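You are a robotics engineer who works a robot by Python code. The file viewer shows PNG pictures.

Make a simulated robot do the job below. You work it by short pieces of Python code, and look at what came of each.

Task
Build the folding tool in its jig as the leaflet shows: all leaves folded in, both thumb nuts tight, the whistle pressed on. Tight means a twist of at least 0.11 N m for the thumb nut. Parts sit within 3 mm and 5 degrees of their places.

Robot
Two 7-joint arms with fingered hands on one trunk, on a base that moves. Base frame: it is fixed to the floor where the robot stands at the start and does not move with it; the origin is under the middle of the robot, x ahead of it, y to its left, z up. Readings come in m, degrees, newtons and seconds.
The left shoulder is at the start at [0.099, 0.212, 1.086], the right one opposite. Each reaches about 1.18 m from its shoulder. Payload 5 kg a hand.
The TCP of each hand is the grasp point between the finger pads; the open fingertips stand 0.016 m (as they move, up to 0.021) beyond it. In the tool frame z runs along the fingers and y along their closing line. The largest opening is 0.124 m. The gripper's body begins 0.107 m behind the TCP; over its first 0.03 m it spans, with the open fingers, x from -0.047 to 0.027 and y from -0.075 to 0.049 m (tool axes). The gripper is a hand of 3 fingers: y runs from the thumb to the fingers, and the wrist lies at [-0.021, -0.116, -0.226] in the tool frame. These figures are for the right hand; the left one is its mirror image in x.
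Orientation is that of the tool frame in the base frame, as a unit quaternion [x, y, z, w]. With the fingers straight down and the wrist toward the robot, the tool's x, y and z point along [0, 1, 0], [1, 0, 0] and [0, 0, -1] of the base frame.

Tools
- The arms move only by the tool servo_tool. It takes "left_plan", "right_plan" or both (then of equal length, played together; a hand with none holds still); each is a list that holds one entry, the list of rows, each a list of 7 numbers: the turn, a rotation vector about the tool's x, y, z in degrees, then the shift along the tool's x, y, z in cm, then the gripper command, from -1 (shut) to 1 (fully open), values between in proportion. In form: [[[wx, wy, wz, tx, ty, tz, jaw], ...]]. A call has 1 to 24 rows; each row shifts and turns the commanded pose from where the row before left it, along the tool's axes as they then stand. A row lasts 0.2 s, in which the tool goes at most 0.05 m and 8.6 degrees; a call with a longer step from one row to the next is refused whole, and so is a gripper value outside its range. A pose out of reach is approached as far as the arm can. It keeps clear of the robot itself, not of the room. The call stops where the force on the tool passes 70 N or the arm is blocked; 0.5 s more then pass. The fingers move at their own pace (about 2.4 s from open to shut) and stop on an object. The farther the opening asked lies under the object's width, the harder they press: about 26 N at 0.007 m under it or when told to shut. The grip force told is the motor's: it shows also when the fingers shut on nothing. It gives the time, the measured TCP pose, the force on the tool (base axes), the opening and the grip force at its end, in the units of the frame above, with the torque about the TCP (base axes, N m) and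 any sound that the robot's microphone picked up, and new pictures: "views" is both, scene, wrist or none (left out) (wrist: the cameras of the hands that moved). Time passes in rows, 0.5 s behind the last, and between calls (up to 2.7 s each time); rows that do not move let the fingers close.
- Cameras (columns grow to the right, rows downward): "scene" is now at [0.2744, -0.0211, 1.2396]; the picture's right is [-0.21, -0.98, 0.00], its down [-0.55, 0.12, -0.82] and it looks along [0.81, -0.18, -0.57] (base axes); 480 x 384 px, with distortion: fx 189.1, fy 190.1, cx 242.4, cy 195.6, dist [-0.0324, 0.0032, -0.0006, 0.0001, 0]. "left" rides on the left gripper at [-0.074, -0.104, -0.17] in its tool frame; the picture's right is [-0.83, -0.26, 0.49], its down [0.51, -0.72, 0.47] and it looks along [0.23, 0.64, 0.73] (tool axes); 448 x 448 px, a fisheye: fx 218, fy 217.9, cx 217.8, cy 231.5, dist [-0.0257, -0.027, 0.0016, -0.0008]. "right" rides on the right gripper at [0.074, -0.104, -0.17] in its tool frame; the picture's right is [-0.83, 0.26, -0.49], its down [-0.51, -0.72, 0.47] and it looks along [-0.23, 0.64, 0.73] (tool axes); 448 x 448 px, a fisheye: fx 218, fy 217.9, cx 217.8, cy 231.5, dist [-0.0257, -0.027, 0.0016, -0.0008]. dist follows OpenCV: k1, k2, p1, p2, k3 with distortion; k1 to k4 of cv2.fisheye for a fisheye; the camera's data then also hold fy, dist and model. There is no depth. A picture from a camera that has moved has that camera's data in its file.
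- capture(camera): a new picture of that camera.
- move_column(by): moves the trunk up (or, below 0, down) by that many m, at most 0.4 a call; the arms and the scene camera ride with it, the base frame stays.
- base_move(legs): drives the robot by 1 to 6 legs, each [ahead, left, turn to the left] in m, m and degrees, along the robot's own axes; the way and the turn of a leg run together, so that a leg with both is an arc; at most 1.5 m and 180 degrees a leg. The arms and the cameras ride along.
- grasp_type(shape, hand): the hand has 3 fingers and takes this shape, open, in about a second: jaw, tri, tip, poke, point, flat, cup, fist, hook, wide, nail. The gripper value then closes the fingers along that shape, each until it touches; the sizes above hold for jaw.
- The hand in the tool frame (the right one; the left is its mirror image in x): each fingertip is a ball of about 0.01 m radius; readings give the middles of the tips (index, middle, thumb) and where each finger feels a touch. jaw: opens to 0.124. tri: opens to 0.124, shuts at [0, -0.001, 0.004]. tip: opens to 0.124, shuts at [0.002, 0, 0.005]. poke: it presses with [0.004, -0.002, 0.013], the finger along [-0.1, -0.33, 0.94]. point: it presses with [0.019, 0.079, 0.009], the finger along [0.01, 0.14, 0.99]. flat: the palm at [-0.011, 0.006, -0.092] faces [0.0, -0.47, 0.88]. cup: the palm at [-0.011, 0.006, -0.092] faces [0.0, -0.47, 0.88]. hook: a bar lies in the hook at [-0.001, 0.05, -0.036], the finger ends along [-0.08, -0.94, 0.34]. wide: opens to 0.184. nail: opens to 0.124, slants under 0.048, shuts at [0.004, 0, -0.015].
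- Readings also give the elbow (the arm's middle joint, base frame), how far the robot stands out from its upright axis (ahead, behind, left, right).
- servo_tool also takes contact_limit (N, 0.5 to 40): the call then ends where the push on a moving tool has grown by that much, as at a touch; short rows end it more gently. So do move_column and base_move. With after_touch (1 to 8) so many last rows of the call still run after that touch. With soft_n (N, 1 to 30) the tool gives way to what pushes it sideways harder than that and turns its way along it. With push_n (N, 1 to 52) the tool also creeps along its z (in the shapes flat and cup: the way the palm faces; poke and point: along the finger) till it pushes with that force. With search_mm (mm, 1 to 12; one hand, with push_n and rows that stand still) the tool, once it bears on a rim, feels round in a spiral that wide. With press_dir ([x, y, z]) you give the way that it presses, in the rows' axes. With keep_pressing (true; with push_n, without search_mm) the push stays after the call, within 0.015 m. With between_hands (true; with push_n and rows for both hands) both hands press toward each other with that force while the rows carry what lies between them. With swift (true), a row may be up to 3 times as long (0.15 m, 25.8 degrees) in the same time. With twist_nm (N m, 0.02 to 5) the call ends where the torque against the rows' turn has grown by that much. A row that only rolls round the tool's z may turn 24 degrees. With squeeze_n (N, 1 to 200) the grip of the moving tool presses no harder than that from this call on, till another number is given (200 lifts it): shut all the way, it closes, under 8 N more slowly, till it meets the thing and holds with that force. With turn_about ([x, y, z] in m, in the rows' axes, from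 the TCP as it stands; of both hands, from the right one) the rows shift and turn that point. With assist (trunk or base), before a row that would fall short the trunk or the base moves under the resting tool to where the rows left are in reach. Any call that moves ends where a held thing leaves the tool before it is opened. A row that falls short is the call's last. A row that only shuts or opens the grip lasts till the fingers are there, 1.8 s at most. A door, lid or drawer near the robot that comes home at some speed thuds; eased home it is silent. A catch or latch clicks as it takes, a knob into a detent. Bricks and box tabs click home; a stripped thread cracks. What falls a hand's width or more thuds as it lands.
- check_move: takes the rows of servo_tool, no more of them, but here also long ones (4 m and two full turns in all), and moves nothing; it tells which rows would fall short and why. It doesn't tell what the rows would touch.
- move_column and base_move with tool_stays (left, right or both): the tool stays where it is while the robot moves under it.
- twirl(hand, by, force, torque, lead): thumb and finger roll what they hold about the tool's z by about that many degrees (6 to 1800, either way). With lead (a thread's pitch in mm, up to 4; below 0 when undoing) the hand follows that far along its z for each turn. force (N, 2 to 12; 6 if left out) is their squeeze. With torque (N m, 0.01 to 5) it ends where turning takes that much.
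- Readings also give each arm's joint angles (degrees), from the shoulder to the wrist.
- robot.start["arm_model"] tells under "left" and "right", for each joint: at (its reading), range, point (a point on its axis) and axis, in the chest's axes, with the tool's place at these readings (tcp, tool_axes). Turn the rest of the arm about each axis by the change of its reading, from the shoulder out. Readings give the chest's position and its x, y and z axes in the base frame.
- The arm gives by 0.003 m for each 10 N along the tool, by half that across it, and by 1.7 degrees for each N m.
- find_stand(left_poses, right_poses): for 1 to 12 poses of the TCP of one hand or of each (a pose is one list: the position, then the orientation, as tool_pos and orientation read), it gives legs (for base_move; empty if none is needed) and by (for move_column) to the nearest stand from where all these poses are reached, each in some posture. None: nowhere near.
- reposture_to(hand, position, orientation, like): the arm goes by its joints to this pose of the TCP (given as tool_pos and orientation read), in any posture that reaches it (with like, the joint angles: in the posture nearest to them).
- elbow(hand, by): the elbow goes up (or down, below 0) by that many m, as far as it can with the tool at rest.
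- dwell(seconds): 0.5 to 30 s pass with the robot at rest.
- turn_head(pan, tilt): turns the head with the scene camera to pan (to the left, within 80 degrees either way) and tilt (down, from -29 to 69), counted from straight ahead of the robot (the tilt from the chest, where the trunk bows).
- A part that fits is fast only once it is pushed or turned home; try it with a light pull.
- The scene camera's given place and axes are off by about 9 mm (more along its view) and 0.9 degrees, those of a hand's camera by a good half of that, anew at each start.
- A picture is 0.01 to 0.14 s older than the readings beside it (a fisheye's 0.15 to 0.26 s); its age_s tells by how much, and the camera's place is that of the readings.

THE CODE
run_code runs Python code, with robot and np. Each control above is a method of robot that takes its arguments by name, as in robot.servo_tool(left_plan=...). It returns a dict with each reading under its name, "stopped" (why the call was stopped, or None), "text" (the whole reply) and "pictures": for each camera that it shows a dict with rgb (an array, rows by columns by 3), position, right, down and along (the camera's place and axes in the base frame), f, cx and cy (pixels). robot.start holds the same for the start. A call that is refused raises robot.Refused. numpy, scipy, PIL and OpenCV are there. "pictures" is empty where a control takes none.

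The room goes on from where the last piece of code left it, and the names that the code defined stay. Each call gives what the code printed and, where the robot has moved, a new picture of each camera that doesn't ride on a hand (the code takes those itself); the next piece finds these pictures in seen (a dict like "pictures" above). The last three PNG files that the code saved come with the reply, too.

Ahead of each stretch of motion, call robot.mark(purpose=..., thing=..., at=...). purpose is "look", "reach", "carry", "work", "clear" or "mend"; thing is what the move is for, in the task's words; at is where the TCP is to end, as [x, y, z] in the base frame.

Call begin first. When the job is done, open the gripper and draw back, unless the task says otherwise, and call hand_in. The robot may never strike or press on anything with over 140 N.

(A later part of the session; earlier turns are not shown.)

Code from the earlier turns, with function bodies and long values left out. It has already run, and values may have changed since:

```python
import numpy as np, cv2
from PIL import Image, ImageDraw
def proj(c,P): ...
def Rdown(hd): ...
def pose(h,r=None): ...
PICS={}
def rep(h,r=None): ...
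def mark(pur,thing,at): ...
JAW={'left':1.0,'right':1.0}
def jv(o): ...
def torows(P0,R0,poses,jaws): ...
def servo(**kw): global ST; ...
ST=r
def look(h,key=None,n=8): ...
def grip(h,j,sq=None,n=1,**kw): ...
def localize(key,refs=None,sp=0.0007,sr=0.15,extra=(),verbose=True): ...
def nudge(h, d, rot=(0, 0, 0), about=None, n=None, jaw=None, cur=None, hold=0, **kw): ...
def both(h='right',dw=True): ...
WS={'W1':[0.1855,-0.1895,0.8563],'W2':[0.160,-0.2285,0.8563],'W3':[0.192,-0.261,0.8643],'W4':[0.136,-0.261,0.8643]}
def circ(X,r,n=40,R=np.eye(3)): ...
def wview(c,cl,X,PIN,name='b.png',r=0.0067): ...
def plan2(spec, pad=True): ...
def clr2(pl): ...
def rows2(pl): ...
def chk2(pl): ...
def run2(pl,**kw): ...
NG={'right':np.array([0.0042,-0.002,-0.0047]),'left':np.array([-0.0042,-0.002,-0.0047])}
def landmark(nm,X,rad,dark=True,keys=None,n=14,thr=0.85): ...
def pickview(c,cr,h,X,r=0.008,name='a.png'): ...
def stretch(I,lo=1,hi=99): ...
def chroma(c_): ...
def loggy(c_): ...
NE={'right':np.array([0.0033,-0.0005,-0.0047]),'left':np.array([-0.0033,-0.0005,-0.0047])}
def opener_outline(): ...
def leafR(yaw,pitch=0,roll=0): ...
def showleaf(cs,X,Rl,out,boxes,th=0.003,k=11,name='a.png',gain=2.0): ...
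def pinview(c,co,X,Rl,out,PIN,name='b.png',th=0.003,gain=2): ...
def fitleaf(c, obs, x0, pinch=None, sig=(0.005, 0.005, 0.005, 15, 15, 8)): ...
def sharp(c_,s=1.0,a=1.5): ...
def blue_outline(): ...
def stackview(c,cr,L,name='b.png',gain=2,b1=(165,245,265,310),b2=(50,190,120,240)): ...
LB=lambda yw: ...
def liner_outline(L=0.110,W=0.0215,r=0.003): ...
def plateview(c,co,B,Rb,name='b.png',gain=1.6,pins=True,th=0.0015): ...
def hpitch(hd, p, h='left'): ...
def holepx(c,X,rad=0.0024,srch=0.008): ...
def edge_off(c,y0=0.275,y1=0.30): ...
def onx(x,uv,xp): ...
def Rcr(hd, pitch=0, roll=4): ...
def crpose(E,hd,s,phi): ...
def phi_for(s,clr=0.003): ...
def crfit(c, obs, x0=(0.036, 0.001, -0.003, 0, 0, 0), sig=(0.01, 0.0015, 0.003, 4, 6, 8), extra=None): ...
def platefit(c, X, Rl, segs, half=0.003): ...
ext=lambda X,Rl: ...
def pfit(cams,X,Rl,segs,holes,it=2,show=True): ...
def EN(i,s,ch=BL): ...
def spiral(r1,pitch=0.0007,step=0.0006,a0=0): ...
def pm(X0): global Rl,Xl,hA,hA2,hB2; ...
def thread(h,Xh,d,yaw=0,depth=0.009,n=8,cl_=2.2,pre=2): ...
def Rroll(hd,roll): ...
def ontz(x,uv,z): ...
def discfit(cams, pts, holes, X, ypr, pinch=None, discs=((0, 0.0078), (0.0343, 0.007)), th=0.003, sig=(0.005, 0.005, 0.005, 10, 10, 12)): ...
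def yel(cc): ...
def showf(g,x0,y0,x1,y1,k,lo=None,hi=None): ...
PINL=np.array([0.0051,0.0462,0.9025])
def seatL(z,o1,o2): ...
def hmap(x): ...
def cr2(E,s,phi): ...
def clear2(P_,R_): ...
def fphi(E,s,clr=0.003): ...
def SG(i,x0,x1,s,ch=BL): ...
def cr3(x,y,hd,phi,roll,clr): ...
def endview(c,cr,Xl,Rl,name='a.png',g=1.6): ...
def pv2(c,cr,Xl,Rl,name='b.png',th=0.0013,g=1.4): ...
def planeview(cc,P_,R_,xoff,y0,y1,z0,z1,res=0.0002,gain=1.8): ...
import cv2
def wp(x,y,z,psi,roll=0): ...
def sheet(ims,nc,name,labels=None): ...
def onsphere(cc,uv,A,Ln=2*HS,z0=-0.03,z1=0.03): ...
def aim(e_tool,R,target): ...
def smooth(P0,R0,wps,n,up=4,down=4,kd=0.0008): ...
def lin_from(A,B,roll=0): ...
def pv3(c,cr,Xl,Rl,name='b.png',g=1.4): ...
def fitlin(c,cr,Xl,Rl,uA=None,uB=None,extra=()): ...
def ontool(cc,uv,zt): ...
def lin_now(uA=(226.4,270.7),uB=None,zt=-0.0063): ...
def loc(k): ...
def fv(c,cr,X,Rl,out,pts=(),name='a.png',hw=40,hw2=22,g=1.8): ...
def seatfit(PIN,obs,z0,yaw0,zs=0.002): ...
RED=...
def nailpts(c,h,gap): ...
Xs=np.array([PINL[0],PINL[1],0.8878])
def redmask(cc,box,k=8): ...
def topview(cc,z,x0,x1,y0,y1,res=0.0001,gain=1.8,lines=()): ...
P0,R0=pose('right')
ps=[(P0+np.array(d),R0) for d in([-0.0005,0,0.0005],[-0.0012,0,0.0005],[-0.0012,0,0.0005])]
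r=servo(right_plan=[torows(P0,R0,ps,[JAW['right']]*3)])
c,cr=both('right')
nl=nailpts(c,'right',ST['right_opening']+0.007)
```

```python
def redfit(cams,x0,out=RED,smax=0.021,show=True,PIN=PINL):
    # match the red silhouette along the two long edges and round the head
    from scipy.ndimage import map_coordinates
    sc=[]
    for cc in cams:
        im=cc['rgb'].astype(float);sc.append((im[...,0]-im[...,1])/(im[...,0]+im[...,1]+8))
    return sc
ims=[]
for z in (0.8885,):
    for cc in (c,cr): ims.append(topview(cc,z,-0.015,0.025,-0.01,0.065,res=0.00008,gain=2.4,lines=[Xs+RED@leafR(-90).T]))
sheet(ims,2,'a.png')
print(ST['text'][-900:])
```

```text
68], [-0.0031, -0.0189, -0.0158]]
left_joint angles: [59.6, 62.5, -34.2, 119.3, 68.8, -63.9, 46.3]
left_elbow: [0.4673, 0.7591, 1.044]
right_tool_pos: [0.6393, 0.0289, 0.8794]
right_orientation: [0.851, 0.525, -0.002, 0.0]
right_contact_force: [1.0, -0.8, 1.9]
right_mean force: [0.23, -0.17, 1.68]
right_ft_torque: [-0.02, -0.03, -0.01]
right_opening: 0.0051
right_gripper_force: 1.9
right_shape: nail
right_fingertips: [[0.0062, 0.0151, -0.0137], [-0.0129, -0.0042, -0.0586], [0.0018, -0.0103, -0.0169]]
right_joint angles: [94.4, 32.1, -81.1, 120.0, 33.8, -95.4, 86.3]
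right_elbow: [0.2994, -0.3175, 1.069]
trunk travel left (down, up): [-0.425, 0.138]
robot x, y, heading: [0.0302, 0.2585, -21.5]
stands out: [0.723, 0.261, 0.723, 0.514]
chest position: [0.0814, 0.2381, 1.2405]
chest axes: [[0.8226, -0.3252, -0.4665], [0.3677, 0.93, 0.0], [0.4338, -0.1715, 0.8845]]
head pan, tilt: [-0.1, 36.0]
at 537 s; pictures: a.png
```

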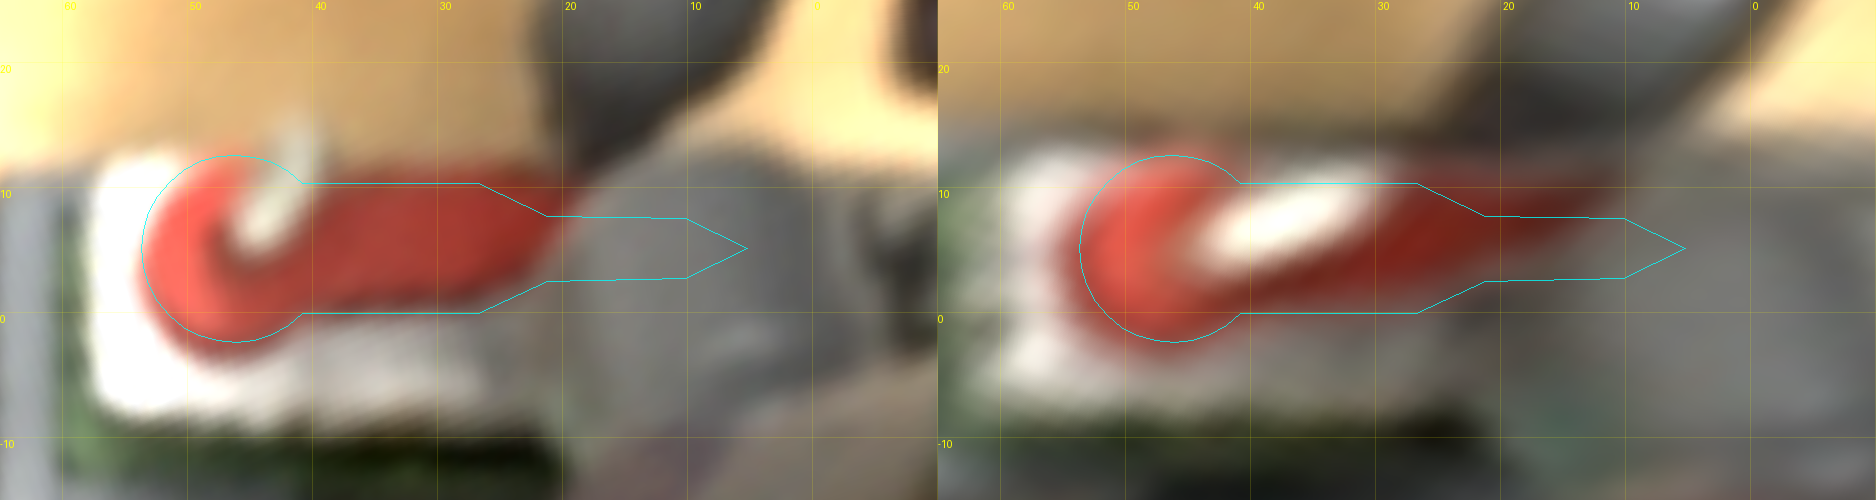

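```python
P0,R0=pose('right');off=c['tcp']-P0;ab=np.array([0.0033,0.015,0.8857])-off
mark('mend','red leaf',P0)
nudge('right',[0,0,0.0005],rot=(0,-6,0),about=ab,n=6,hold=1)
c,cr=both('right')
sheet([topview(cc,0.8885,-0.015,0.025,-0.01,0.065,res=0.00008,gain=2.4,lines=[Xs+RED@leafR(-90).T]) for cc in(c,cr)],2,'a.png')
```

```text
right t 538.9 P [0.0038 0.0108 0.8803] hd -5.4 z [ 0.102  0.006 -0.995] F [ 0.7 -2.4  3.6] M [ 0.016 -0.069 -0.01 ] open 0.0 g 2.1 q [93.5, 32.8, -82.7, 122.6, 26.6, -95.2, 88.6] stop None
touch [[0.0011, 0.005, -0.0071], None, [0.0068, -0.0011, -0.0059]] tips [[0.0063, 0.0105, -0.0136], [0.0022, -0.0078, -0.0163]] open 0.0 meanF [ 0.5 -0.9  1.7]
R193 leaf pts 69 rms 0.11 {'jsL': [-0.0, -0.4], 'nutL': [0.1, -0.0]} d [ 1.68 -0.39  0.2 ] [0.1  0.11 0.13] tcp [0.0057 0.0108 0.8804]
L193 leaf pts 92 rms 0.08 {'jsL': [-0.1, -0.0], 'nutL': [0.0, -0.2]} d [ 0.68 -0.72 -0.04] [0.03 0.06 0.09] tcp [-0.0007  0.2329  0.914 ]
at 540 s; pictures: scene, a.png
```

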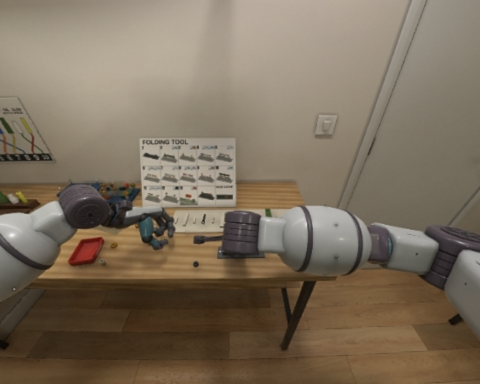

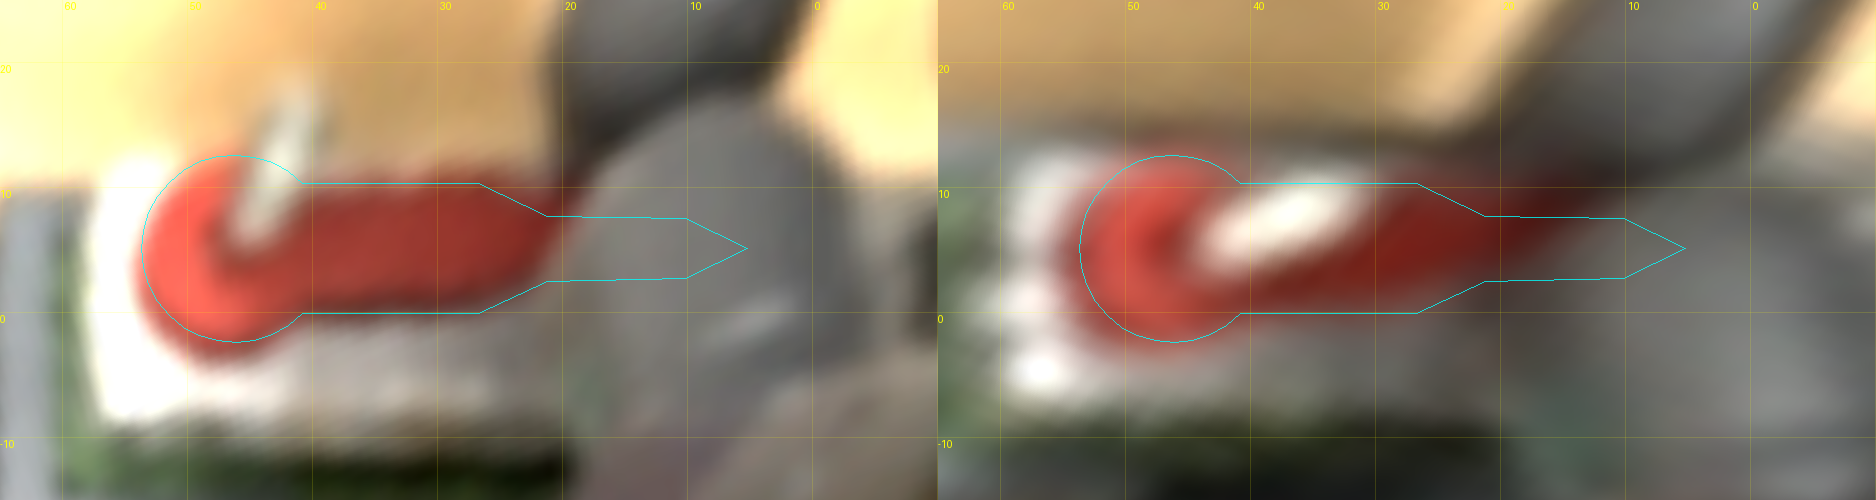

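```python
mark('mend','red leaf',pose('right')[0]+[-0.0026,0,0.0006])
nudge('right',[-0.0026,0,0.0007],n=3,hold=1)
c,cr=both('right')
sheet([topview(cc,0.8885,-0.015,0.025,-0.01,0.065,res=0.00008,gain=2.4,lines=[Xs+RED@leafR(-90).T]) for cc in(c,cr)],2,'a.png')
```

```text
right t 540.7 P [0.0038 0.0106 0.8811] hd -5.2 z [ 0.1    0.007 -0.995] F [-0.5 -0.6  0.8] M [-0.009 -0.004 -0.01 ] open 0.0 g 1.5 q [93.4, 32.8, -82.6, 123.0, 26.5, -95.5, 88.7] stop None
touch [[0.0011, 0.0048, -0.0068], None, [0.005, -0.0008, -0.007]] tips [[0.0055, 0.012, -0.015], [0.0023, -0.0077, -0.017]] open 0.0 meanF [-0.1 -0.5  0.9]
R194 leaf pts 69 rms 0.12 {'jsL': [-0.0, -0.4], 'nutL': [0.0, -0.0]} d [0.27 0.45 0.01] [0.04 0.09 0.08] tcp [0.0032 0.011  0.8809]
L194 leaf pts 92 rms 0.09 {'jsL': [-0.2, -0.1], 'nutL': [0.1, -0.2]} d [ 0.65 -0.82 -0.05] [0.03 0.06 0.09] tcp [-0.0006  0.233   0.9139]
at 541 s; pictures: scene, a.png
```

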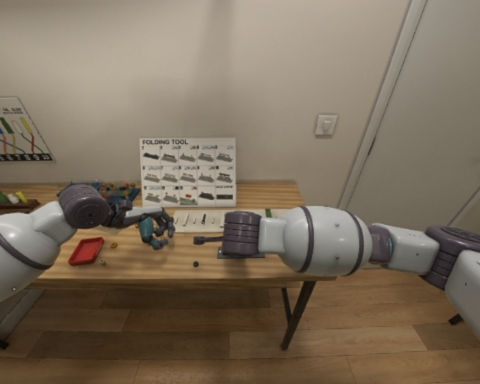

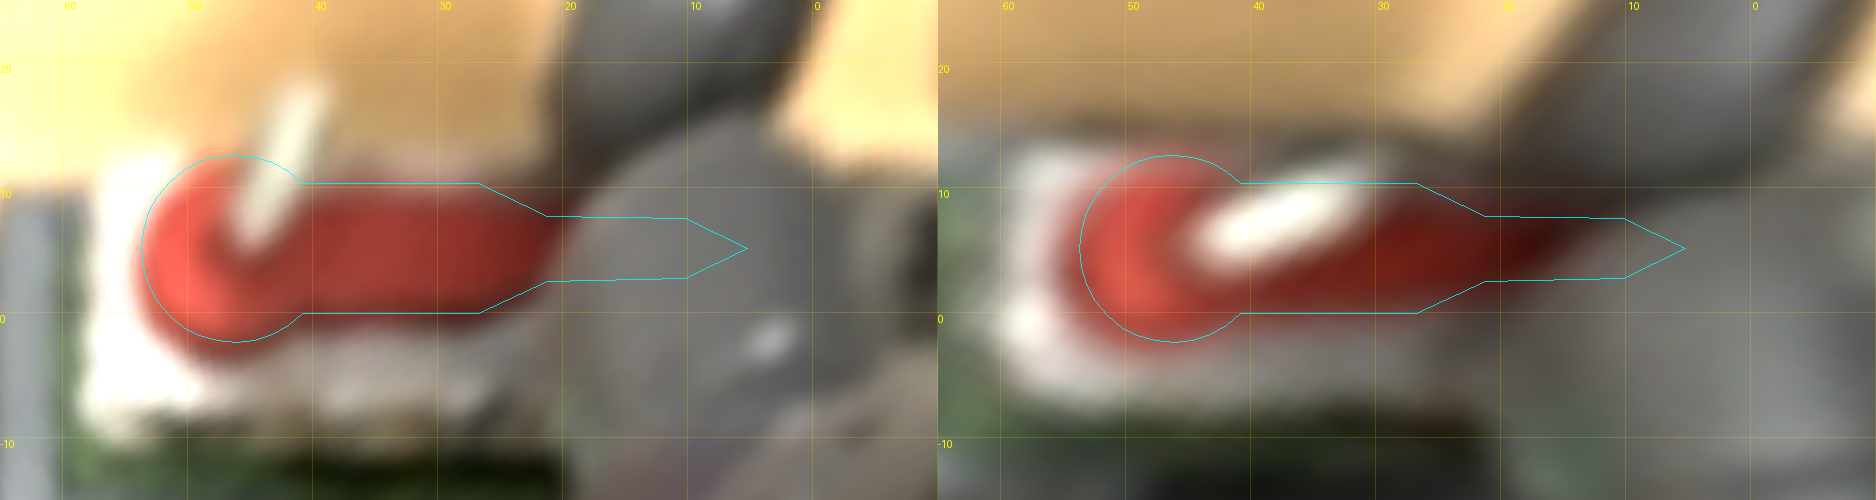

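```python
def topview(cc,z,x0,x1,y0,y1,res=0.0001,gain=1.8,lines=(),step=0.01):
    ys=np.arange(y1,y0,-res);xs=np.arange(x1,x0,-res);Y,X=np.meshgrid(ys,xs)
    uv=proj(cc,np.stack([X,Y,np.full_like(X,z)],-1).reshape(-1,3)).reshape(*X.shape,2).astype(np.float32)
    im=cv2.remap(np.clip(cc['rgb']*gain,0,255).astype(np.uint8),uv[...,0],uv[...,1],cv2.INTER_CUBIC);I=Image.fromarray(im);d=ImageDraw.Draw(I,'RGBA')
    for y in np.arange(np.ceil(y0/step)*step,y1,step): d.line([(y1-y)/res,0,(y1-y)/res,I.height],fill=(255,255,0,40));d.text(((y1-y)/res+2,0),'%d'%round(y*1000),fill=(255,0,255))
    for x in np.arange(np.ceil(x0/step)*step,x1,step): d.line([0,(x1-x)/res,I.width,(x1-x)/res],fill=(255,255,0,40));d.text((0,(x1-x)/res+1),'%d'%round(x*1000),fill=(255,0,255))
    for L in lines:
        L=np.array(L);d.line([((y1-p[1])/res,(x1-p[0])/res) for p in L],fill=(0,255,255,200))
    return I
# which stored pictures saw the right part of the mat from near
sc=[]
for k,cc in PICS.items():
    try:
        if cc.get('cam') in('left','right'):
            u=proj(cc,[0.165,-0.21,0.856]);d=np.linalg.norm(np.array(cc['position'])-[0.165,-0.21,0.856])
            if u.min()>20 and u.max()<428: sc.append((round(d,3),k,cc['tcp'].round(3)))
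    except Exception as e: pass
sc.sort(key=lambda t:t[0]);print(*sc[:25],sep='\n');print(WS,NG,NE)
```

```text
(np.float64(0.182), 'R183', array([ 0.166, -0.146,  0.859]))
(np.float64(0.182), 'R184', array([ 0.166, -0.146,  0.859]))
(np.float64(0.185), 'R182', array([ 0.166, -0.146,  0.863]))
(np.float64(0.192), 'R181', array([ 0.166, -0.149,  0.868]))
(np.float64(0.195), 'L64', array([ 0.164, -0.083,  0.85 ]))
(np.float64(0.198), 'L63', array([ 0.165, -0.082,  0.857]))
(np.float64(0.208), 'L65', array([ 0.163, -0.084,  0.864]))
(np.float64(0.215), 'L62', array([ 0.162, -0.082,  0.873]))
(np.float64(0.228), 'L153', array([ 0.176, -0.041,  0.869]))
(np.float64(0.229), 'L152', array([ 0.175, -0.039,  0.869]))
(np.float64(0.234), 'R44', array([ 0.198, -0.26 ,  0.857]))
(np.float64(0.239), 'L154', array([ 0.176, -0.04 ,  0.881]))
(np.float64(0.242), 'R43', array([ 0.195, -0.262,  0.868]))
(np.float64(0.252), 'R37', array([ 0.141, -0.261,  0.859]))
(np.float64(0.252), 'R38', array([ 0.142, -0.261,  0.856]))
(np.float64(0.253), 'L151', array([ 0.175, -0.041,  0.894]))
(np.float64(0.261), 'R36', array([ 0.136, -0.26 ,  0.871]))
(np.float64(0.273), 'L66', array([ 0.055, -0.09 ,  0.849]))
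(np.float64(0.306), 'L60', array([ 0.165, -0.076,  0.856]))
(np.float64(0.307), 'L59', array([ 0.164, -0.078,  0.859]))
(np.float64(0.314), 'R3', array([ 0.11 , -0.03 ,  0.924]))
(np.float64(0.316), 'L58', array([ 0.165, -0.074,  0.875]))
(np.float64(0.326), 'L150', array([ 0.212, -0.04 ,  0.859]))
(np.float64(0.327), 'L155', array([ 0.131, -0.032,  0.922]))
(np.float64(0.328), 'L61', array([ 0.163, -0.075,  0.892]))
{'W1': array([ 0.1864, -0.1895,  0.8563]), 'W2': array([ 0.1602, -0.2282,  0.8563]), 'W3': array([ 0.1924, -0.2609,  0.8643]), 'W4': array([ 0.1367, -0.2614,  0.8643])} {'right': array([ 0.0042, -0.002 , -0.0047]), 'left': array([-0.0042, -0.002 , -0.0047])} {'right': array([ 0.0033, -0.0005, -0.0047]), 'left': array([-0.0033, -0.0005, -0.0047])}
at 541 s; pictures: none, as the robot has not moved
```

```python
sheet([topview(PICS[k],0.8565,0.09,0.24,-0.29,-0.09,res=0.00022,gain=1.1) for k in('R183','R181','L64','R44')],2,'a.png')
```

```text
at 541 s; pictures: a.png
```

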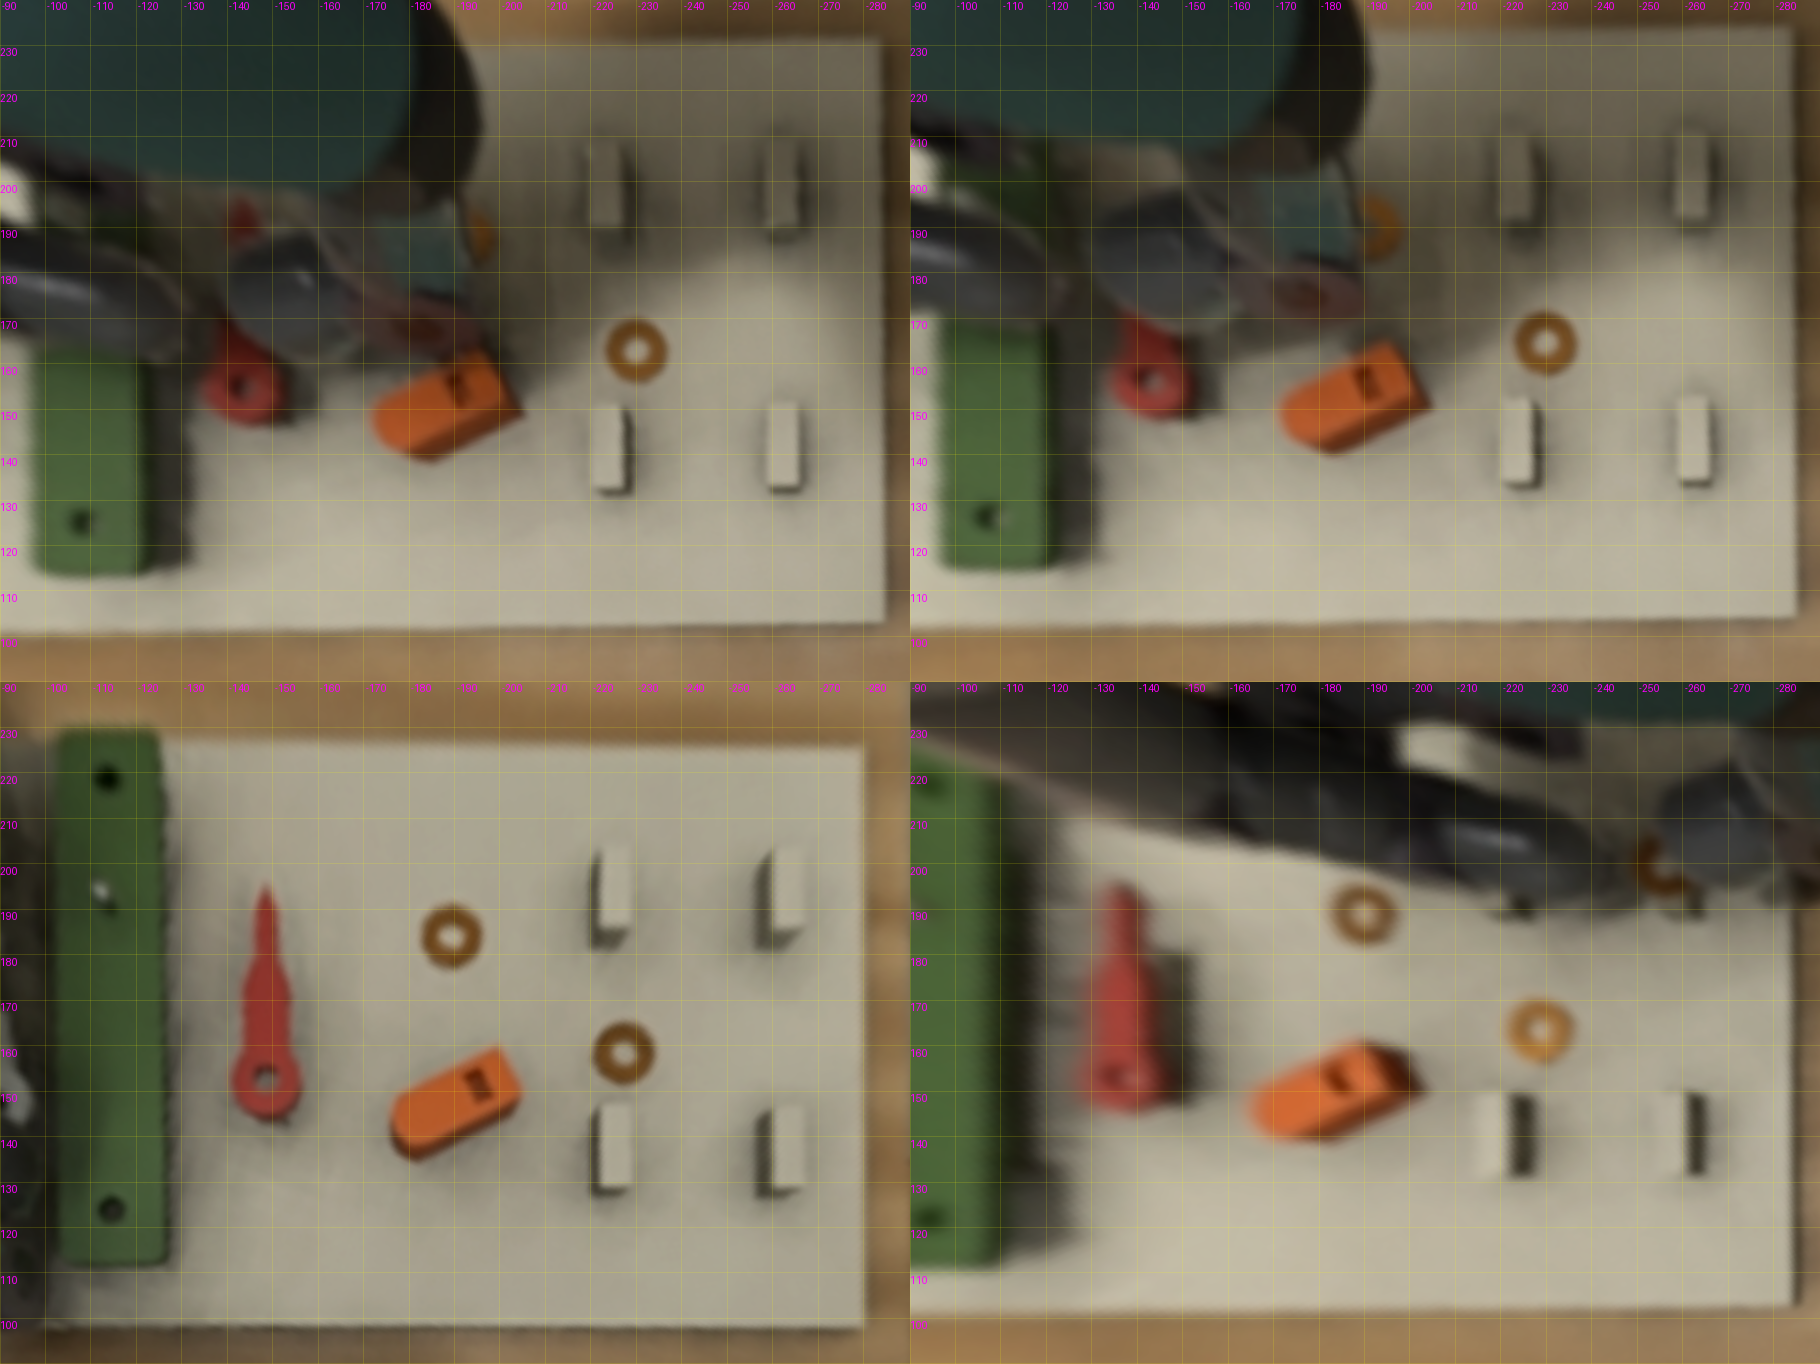

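```python
P0,R0=pose('right');mark('clear','red leaf',P0+[0,0,0.03]);JAW['right']=jv(0.0125)
ps=[(P0+np.array(d),R0) for d in([0,0,0.0004],[0,0,0.0008],[0,0,0.004],[0,0,0.012])]
rows1=torows(P0,R0,ps,[JAW['right']]*4)
Rw=Rdown(48);W1=np.array([0.1864,-0.1895,0.8548]);G=W1+[0,0,0.016]-Rw@NG['right']
P1=ps[-1][0]
ps2=smooth(P1,R0,[(P1+[0.006,-0.002,0.03],Rdown(0)),(np.array([0.10,-0.10,0.93]),Rdown(25)),(G+[-0.006,0.006,0.022],Rdown(46)),(G,Rw)],14,up=2,down=4)
rows2=torows(P1,R0,ps2,[jv(0.0165)]*14);print(np.abs(rows2).max(0));print(robot.check_move(right_plan=[rows1+rows2])['text'][:200])
r=servo(right_plan=[rows1]);rep('right')
k='Lred';look('left',k);cl=localize(k)
topview(cl,0.8885,-0.015,0.025,-0.03,0.065,res=0.00008,gain=2,lines=[Xs+RED@leafR(-90).T]).save('a.png')
```

```text
[3.3178 0.391  8.0315 2.8303 1.873  1.7948 0.7339]
every row is in reach
right fingertips at the last pose, as now bent (base frame): [[0.745, -0.216, 0.881], [0.74, -0.239, 0.928], [0.73, -0.227, 0.884]]
right t 543.0 P [0.0014 0.0117 0.8934] hd -5.2 z [ 0.1    0.007 -0.995] F [-0.9  0.2  0.3] M [ 0.     0.054 -0.02 ] open 0.0102 g 0.0 q [94.0, 32.8, -81.7, 123.5, 27.6, -96.3, 88.2] stop None
Lred leaf pts 92 rms 0.08 {'jsL': [-0.2, -0.1], 'nutL': [0.1, -0.3]} d [ 0.82 -0.86 -0.15] [0.03 0.07 0.09] tcp [-0.0005  0.233   0.9139]
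at 543 s; pictures: scene, a.png
```

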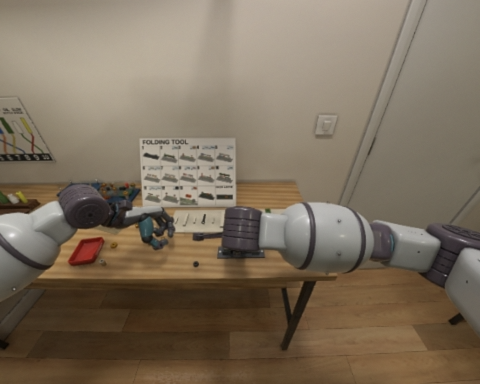

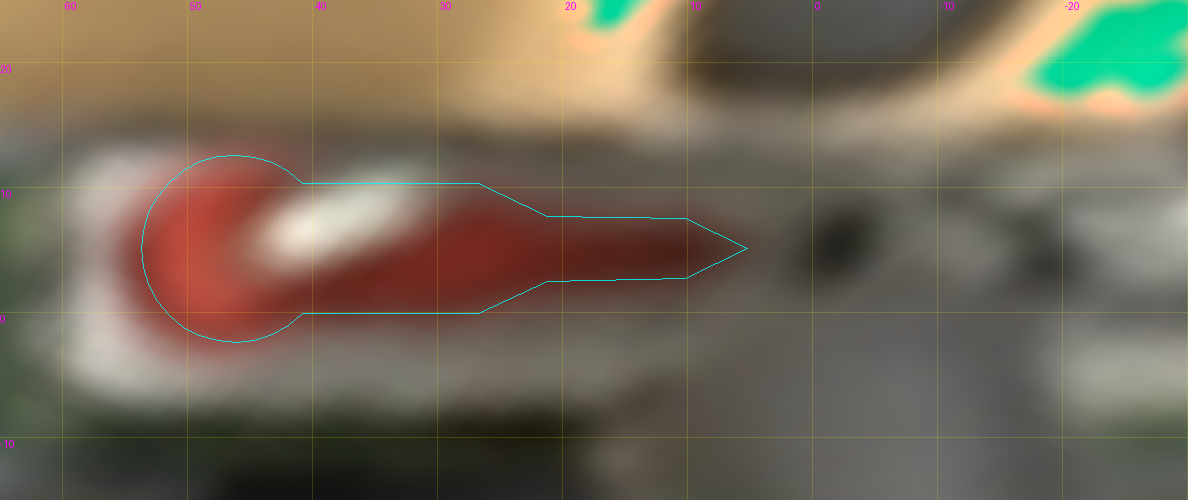

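```python
_tv=topview
def topview(cc,z,x0,x1,y0,y1,res=0.0001,gain=1.8,lines=(),step=0.01): return _tv(cc,z,x0,x1,y0,y1,res,float(gain),lines,step)
mark('reach','washer',G);P0,R0=pose('right');JAW['right']=jv(0.0165)
ps2=smooth(P0,R0,[(P0+[0.006,-0.002,0.03],Rdown(0)),(np.array([0.10,-0.10,0.93]),Rdown(25)),(G+[-0.006,0.006,0.022],Rdown(46)),(G,Rw)],14,up=2,down=4)
r=servo(right_plan=[torows(P0,R0,ps2,[JAW['right']]*14)]);rep('right')
c,cr=both('right')
pickview(c,cr,'right',W1+[0,0,0.0015],r=0.0067)
sheet([topview(c,0.8563,0.12,0.24,-0.27,-0.12,res=0.00017,gain=1.3,lines=[circ(W1+[0,0,0.0015],0.0067),circ(WS['W2'],0.0067)]),topview(cr,0.8885,-0.015,0.025,-0.065,0.065,res=0.00015,gain=1.8,lines=[Xs+RED@leafR(-90).T])],2,'b.png')
```

```text
right t 546.2 P [ 0.1932 -0.1907  0.8677] hd 48.2 z [ 0.002 -0.    -1.   ] F [-0.   0.3  1.2] M [ 0.017 -0.015 -0.01 ] open 0.0149 g 0.0 q [96.7, 46.3, -75.0, 85.8, 83.6, -52.2, -13.2] stop None
touch None tips [[0.0052, 0.0183, -0.0141], [0.0036, -0.0194, -0.0161]] open 0.0149 meanF [0.  0.1 0.1]
R195 leaf pts 22 rms 0.14 {'jsR': [-0.1, -0.1]} d [-0.36  0.19  0.06] [-0.14  0.07 -0.06] tcp [ 0.1932 -0.1914  0.8671]
L195 leaf pts 92 rms 0.09 {'jsL': [-0.1, -0.0], 'nutL': [0.1, -0.2]} d [ 0.35 -0.03  0.19] [0.06 0.02 0.16] tcp [-0.0006  0.2329  0.9137]
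at 547 s; pictures: scene, a.png, b.png
```

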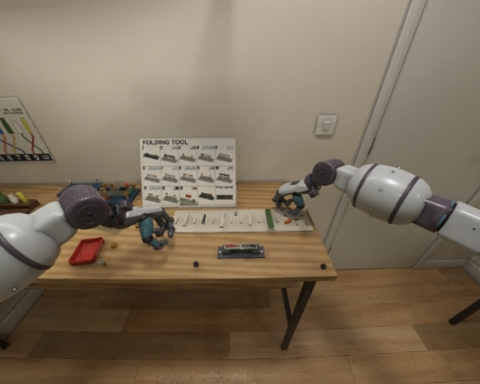

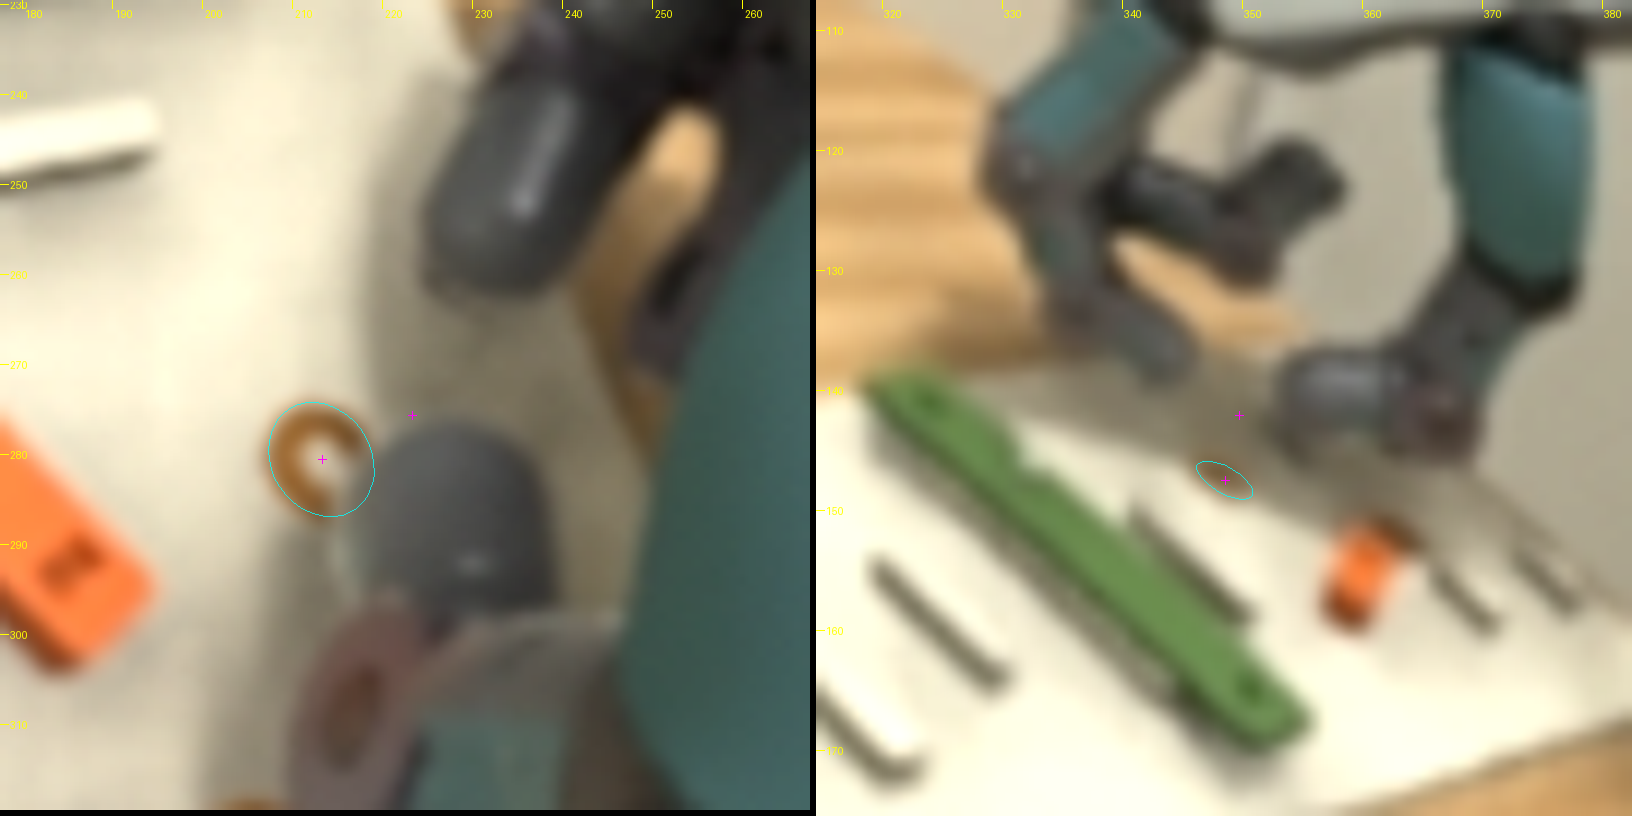

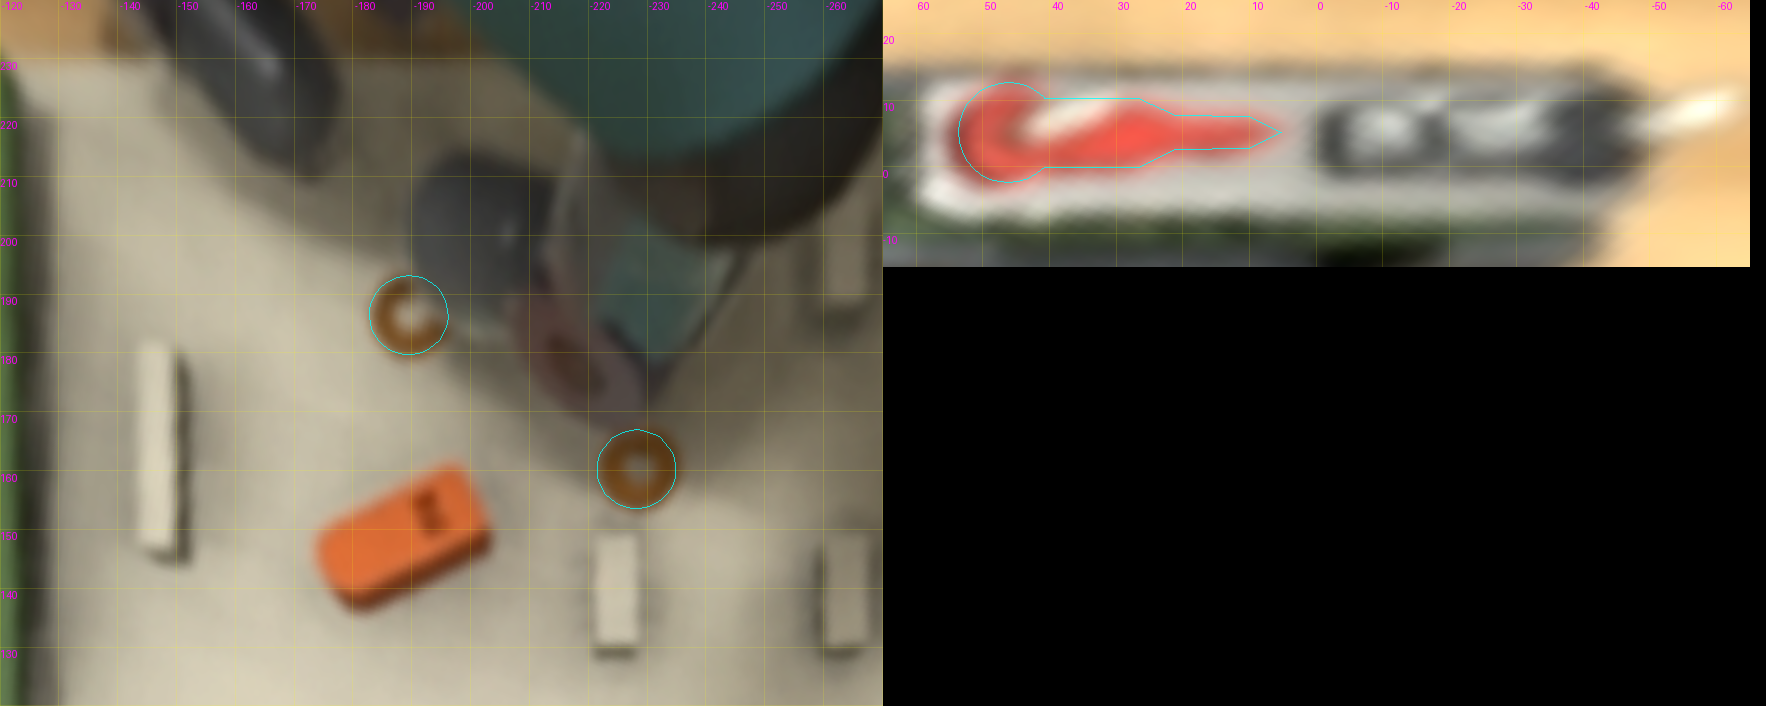

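```python
def nailpick(h,X,zs,pt,sq=3.5,dz=0.002,n=5,close=True,push=3):
    P0,R0=pose(h);N=c['tcp']+c['Rt']@pt;d=np.r_[X[0]-N[0],X[1]-N[1],zs+dz-N[2]];print('d',d*1000)
    ps=[(P0+d*[min(1,2*k),min(1,2*k),k],R0) for k in np.array([0.15,0.4,0.65,0.87,1.0])]
    r=servo(**{h+'_plan':[torows(P0,R0,ps,[JAW[h]]*len(ps))]},contact_limit=3);rep(h)
    grip(h,JAW[h],n=4,push_n=push)
    if close: grip(h,-1,sq,push_n=push)
W1=np.array([0.1862,-0.1895,0.8548]);mark('reach','washer',W1-Rw@NG['right'])
nailpick('right',W1,0.8548,NG['right'],close=False)
c,cr=both('right',dw=False);print((c['tcp']+c['Rt']@NG['right']-W1)*1000)
pickview(c,cr,'right',W1+[0,0,0.0015],r=0.0067)
```

```text
d [ -2.536    0.5076 -15.0036]
right t 548.1 P [ 0.1897 -0.1912  0.8522] hd 48.2 z [ 0.002 -0.    -1.   ] F [ 0.9 -0.1 -0.8] M [-0.011 -0.026  0.   ] open 0.0149 g 0.0 q [96.5, 46.4, -76.4, 85.8, 83.4, -50.6, -13.1] stop None
right t 549.1 P [ 0.1904 -0.1907  0.8503] hd 48.0 z [ 0.002  0.002 -1.   ] F [ 1.6 -0.   3.9] M [ 0.039 -0.017  0.03 ] open 0.0153 g 0.0 q [96.3, 46.3, -76.4, 85.6, 83.4, -50.4, -13.2] stop None
   tips [[0.0049, 0.0183, -0.015], [-0.0135, -0.0041, -0.057], [0.0036, -0.0194, -0.0161]] ['right_touch: [[0.0103, 0.0125, -0.0049], -, -]']
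touch [[0.0103, 0.0125, -0.0049], None, None] tips [[0.0049, 0.0183, -0.015], [0.0036, -0.0194, -0.0161]] open 0.0153 meanF [0.5 0.1 1. ]
R196 leaf pts 19 rms 0.15 {'jsR': [-0.1, -0.0]} d [-0.01  0.27 -0.19] [-0.19  0.04 -0.06] tcp [ 0.1907 -0.1905  0.8499]
L196 leaf pts 92 rms 0.09 {'jsL': [-0.1, -0.0], 'nutL': [0.1, -0.2]} d [0.52 0.02 0.15] [0.06 0.03 0.17] tcp [-0.0007  0.233   0.9138]
[ 0.0674  0.3357 -0.2042]
at 549 s; pictures: scene, a.png
```

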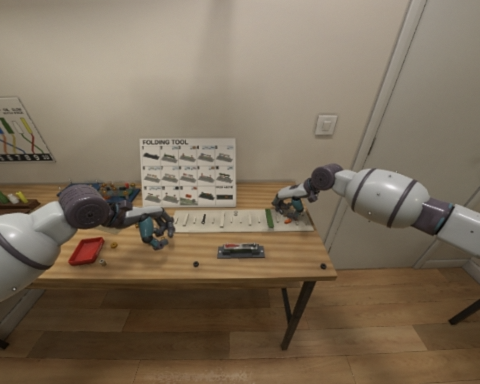

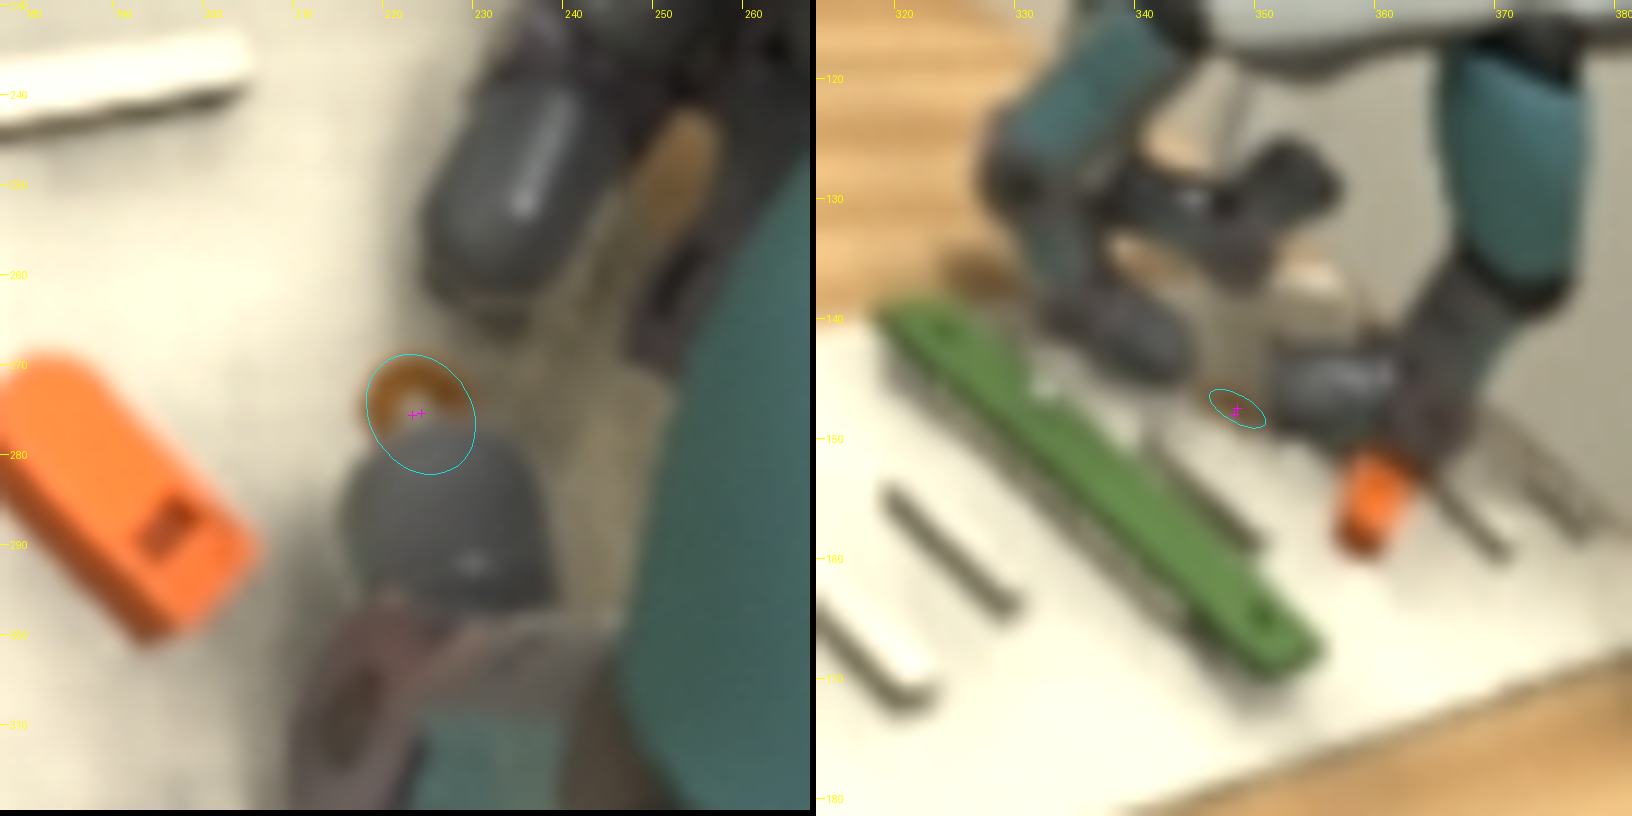

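```python
mark('reach','washer',pose('right')[0])
j=JAW['right'];JAW['right']=-1
r=servo(right_plan=[[[0,0,0,0,0,0,j]]*3+[[0,0,0,0,0,0,-1.]]],push_n=3,squeeze_n=3.5);rep('right');print(r['right_fingertips'],r.get('right_touch'))
c,cr=both('right',dw=False)
pickview(c,cr,'right',W1+[0,0,0.0015],r=0.0067)
```

```text
right t 551.0 P [ 0.1901 -0.1905  0.8505] hd 48.0 z [ 0.002  0.002 -1.   ] F [-0.2  0.2  3.5] M [ 0.076 -0.002  0.03 ] open 0.0062 g 3.6 q [96.3, 46.3, -76.4, 85.6, 83.4, -50.4, -13.2] stop None
[[0.0062, 0.0128, -0.0143], [-0.012, -0.0043, -0.0632], [0.003, -0.0156, -0.0155]] [[0.0075, 0.0058, -0.0051], None, [0.003, -0.0079, -0.0056]]
touch [[0.0075, 0.0058, -0.0051], None, [0.003, -0.0079, -0.0056]] tips [[0.0062, 0.0128, -0.0143], [0.003, -0.0156, -0.0155]] open 0.0062 meanF [0.7 0.  3. ]
R197 leaf pts 19 rms 0.14 {'jsR': [-0.0, -0.0]} d [ 0.25  0.31 -0.53] [-0.22  0.05 -0.07] tcp [ 0.1907 -0.1902  0.8498]
L197 leaf pts 92 rms 0.09 {'jsL': [-0.2, -0.2], 'nutL': [0.1, -0.1]} d [0.71 0.08 0.02] [0.05 0.05 0.16] tcp [-0.001   0.2332  0.9139]
at 551 s; pictures: scene, a.png
```

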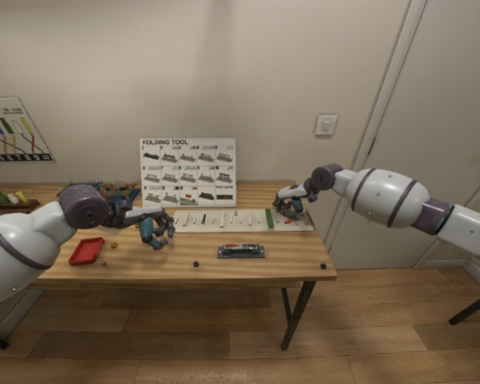

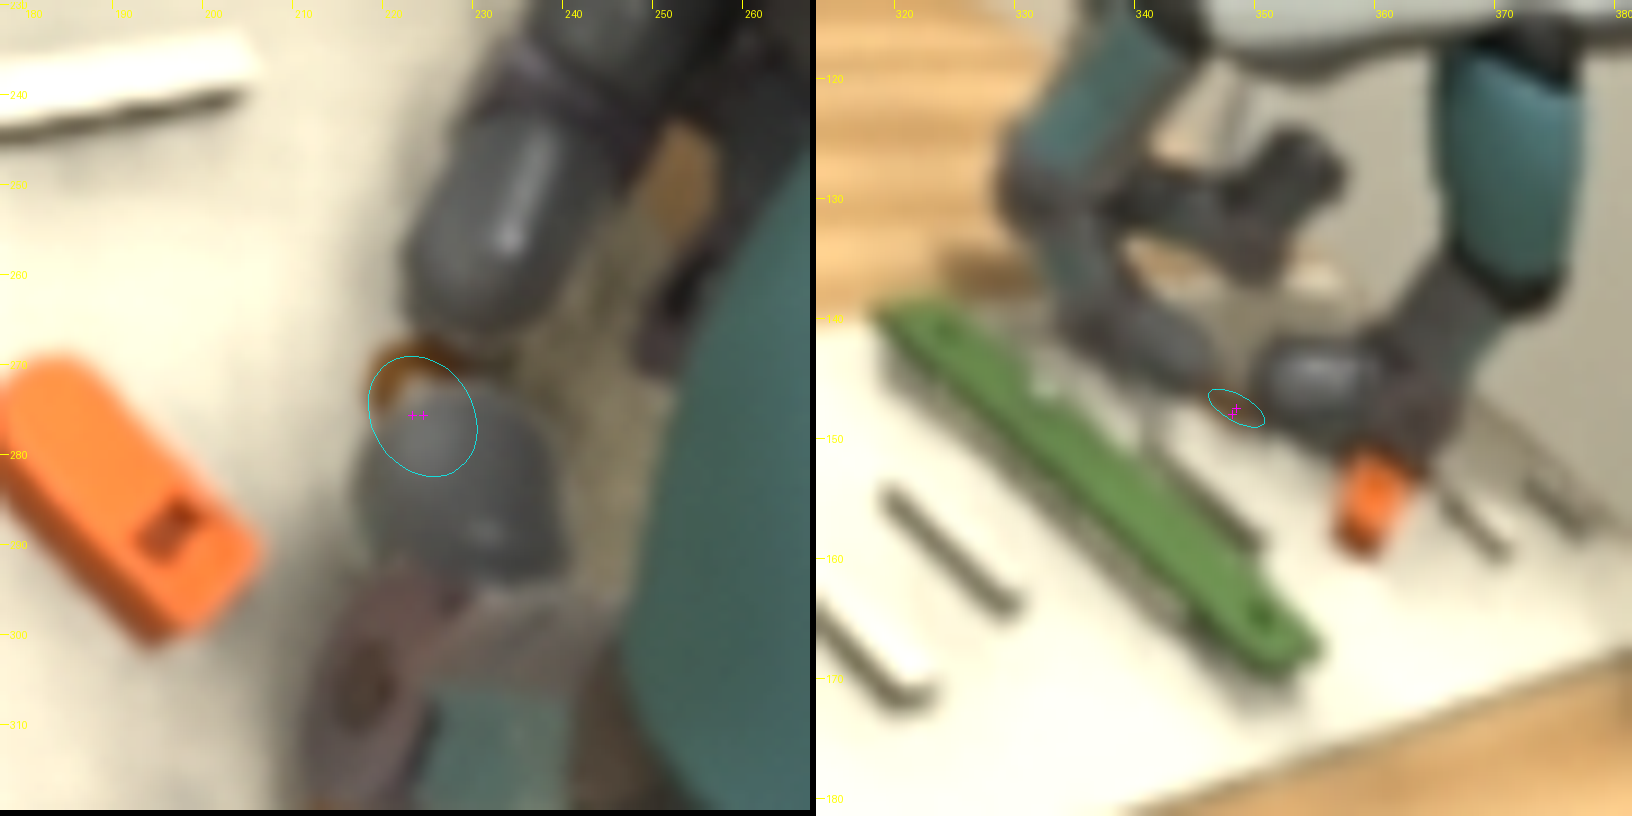

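```python
WT=np.array([0.005,-0.001,-0.006]);Rp=Rdown(15);P0,R0=pose('right')
G=PINL+[-0.0008,0,0.006]-Rp@WT;mark('carry','washer',G)
ps=[(P0+[0,0,z],R0) for z in(0.003,0.009,0.017)]
ps+=smooth(ps[-1][0],R0,[(P0+[-0.008,0.008,0.05],Rdown(46)),(np.array([0.08,-0.04,0.935]),Rdown(28)),(G+[0.006,-0.006,0.016],Rdown(16)),(G,Rp)],15,up=1,down=5)
rows=torows(P0,R0,ps,[-1]*len(ps));print(np.abs(rows).max(0))
r=servo(right_plan=[rows]);rep('right')
c,cr=both('right')
Xw=c['tcp']+c['Rt']@WT;print((Xw-PINL)*1000);wview(c,cr,Xw,PINL)
```

```text
[0.1    0.0206 3.4347 2.8498 0.779  2.3064 1.    ]
right t 555.0 P [0.0054 0.0424 0.8978] hd 15.5 z [-0.001 -0.011 -1.   ] F [ 0.2 -0.3  0.4] M [-0.002 -0.022  0.04 ] open 0.0048 g 2.9 q [96.7, 33.1, -81.0, 119.6, 39.0, -82.9, 68.8] stop None
touch [[0.0043, 0.0056, -0.0048], None, [0.0042, -0.007, -0.0059]] tips [[0.0062, 0.0128, -0.0143], [0.0029, -0.0139, -0.0158]] open 0.0048 meanF [-0.3  0.  -0.1]
R198 leaf pts 81 rms 0.12 {'jsL': [0.0, -0.4], 'nutL': [-0.0, 0.0]} d [ 0.59 -0.85  0.31] [ 0.07  0.01 -0.01] tcp [0.0059 0.0411 0.898 ]
L198 leaf pts 92 rms 0.09 {'jsL': [-0.0, -0.0], 'nutL': [-0.0, -0.2]} d [0.55 0.23 0.16] [0.05 0.04 0.15] tcp [-0.0009  0.2332  0.9139]
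[-1.4852 -0.5138  1.4135]
at 556 s; pictures: scene, b.png
```

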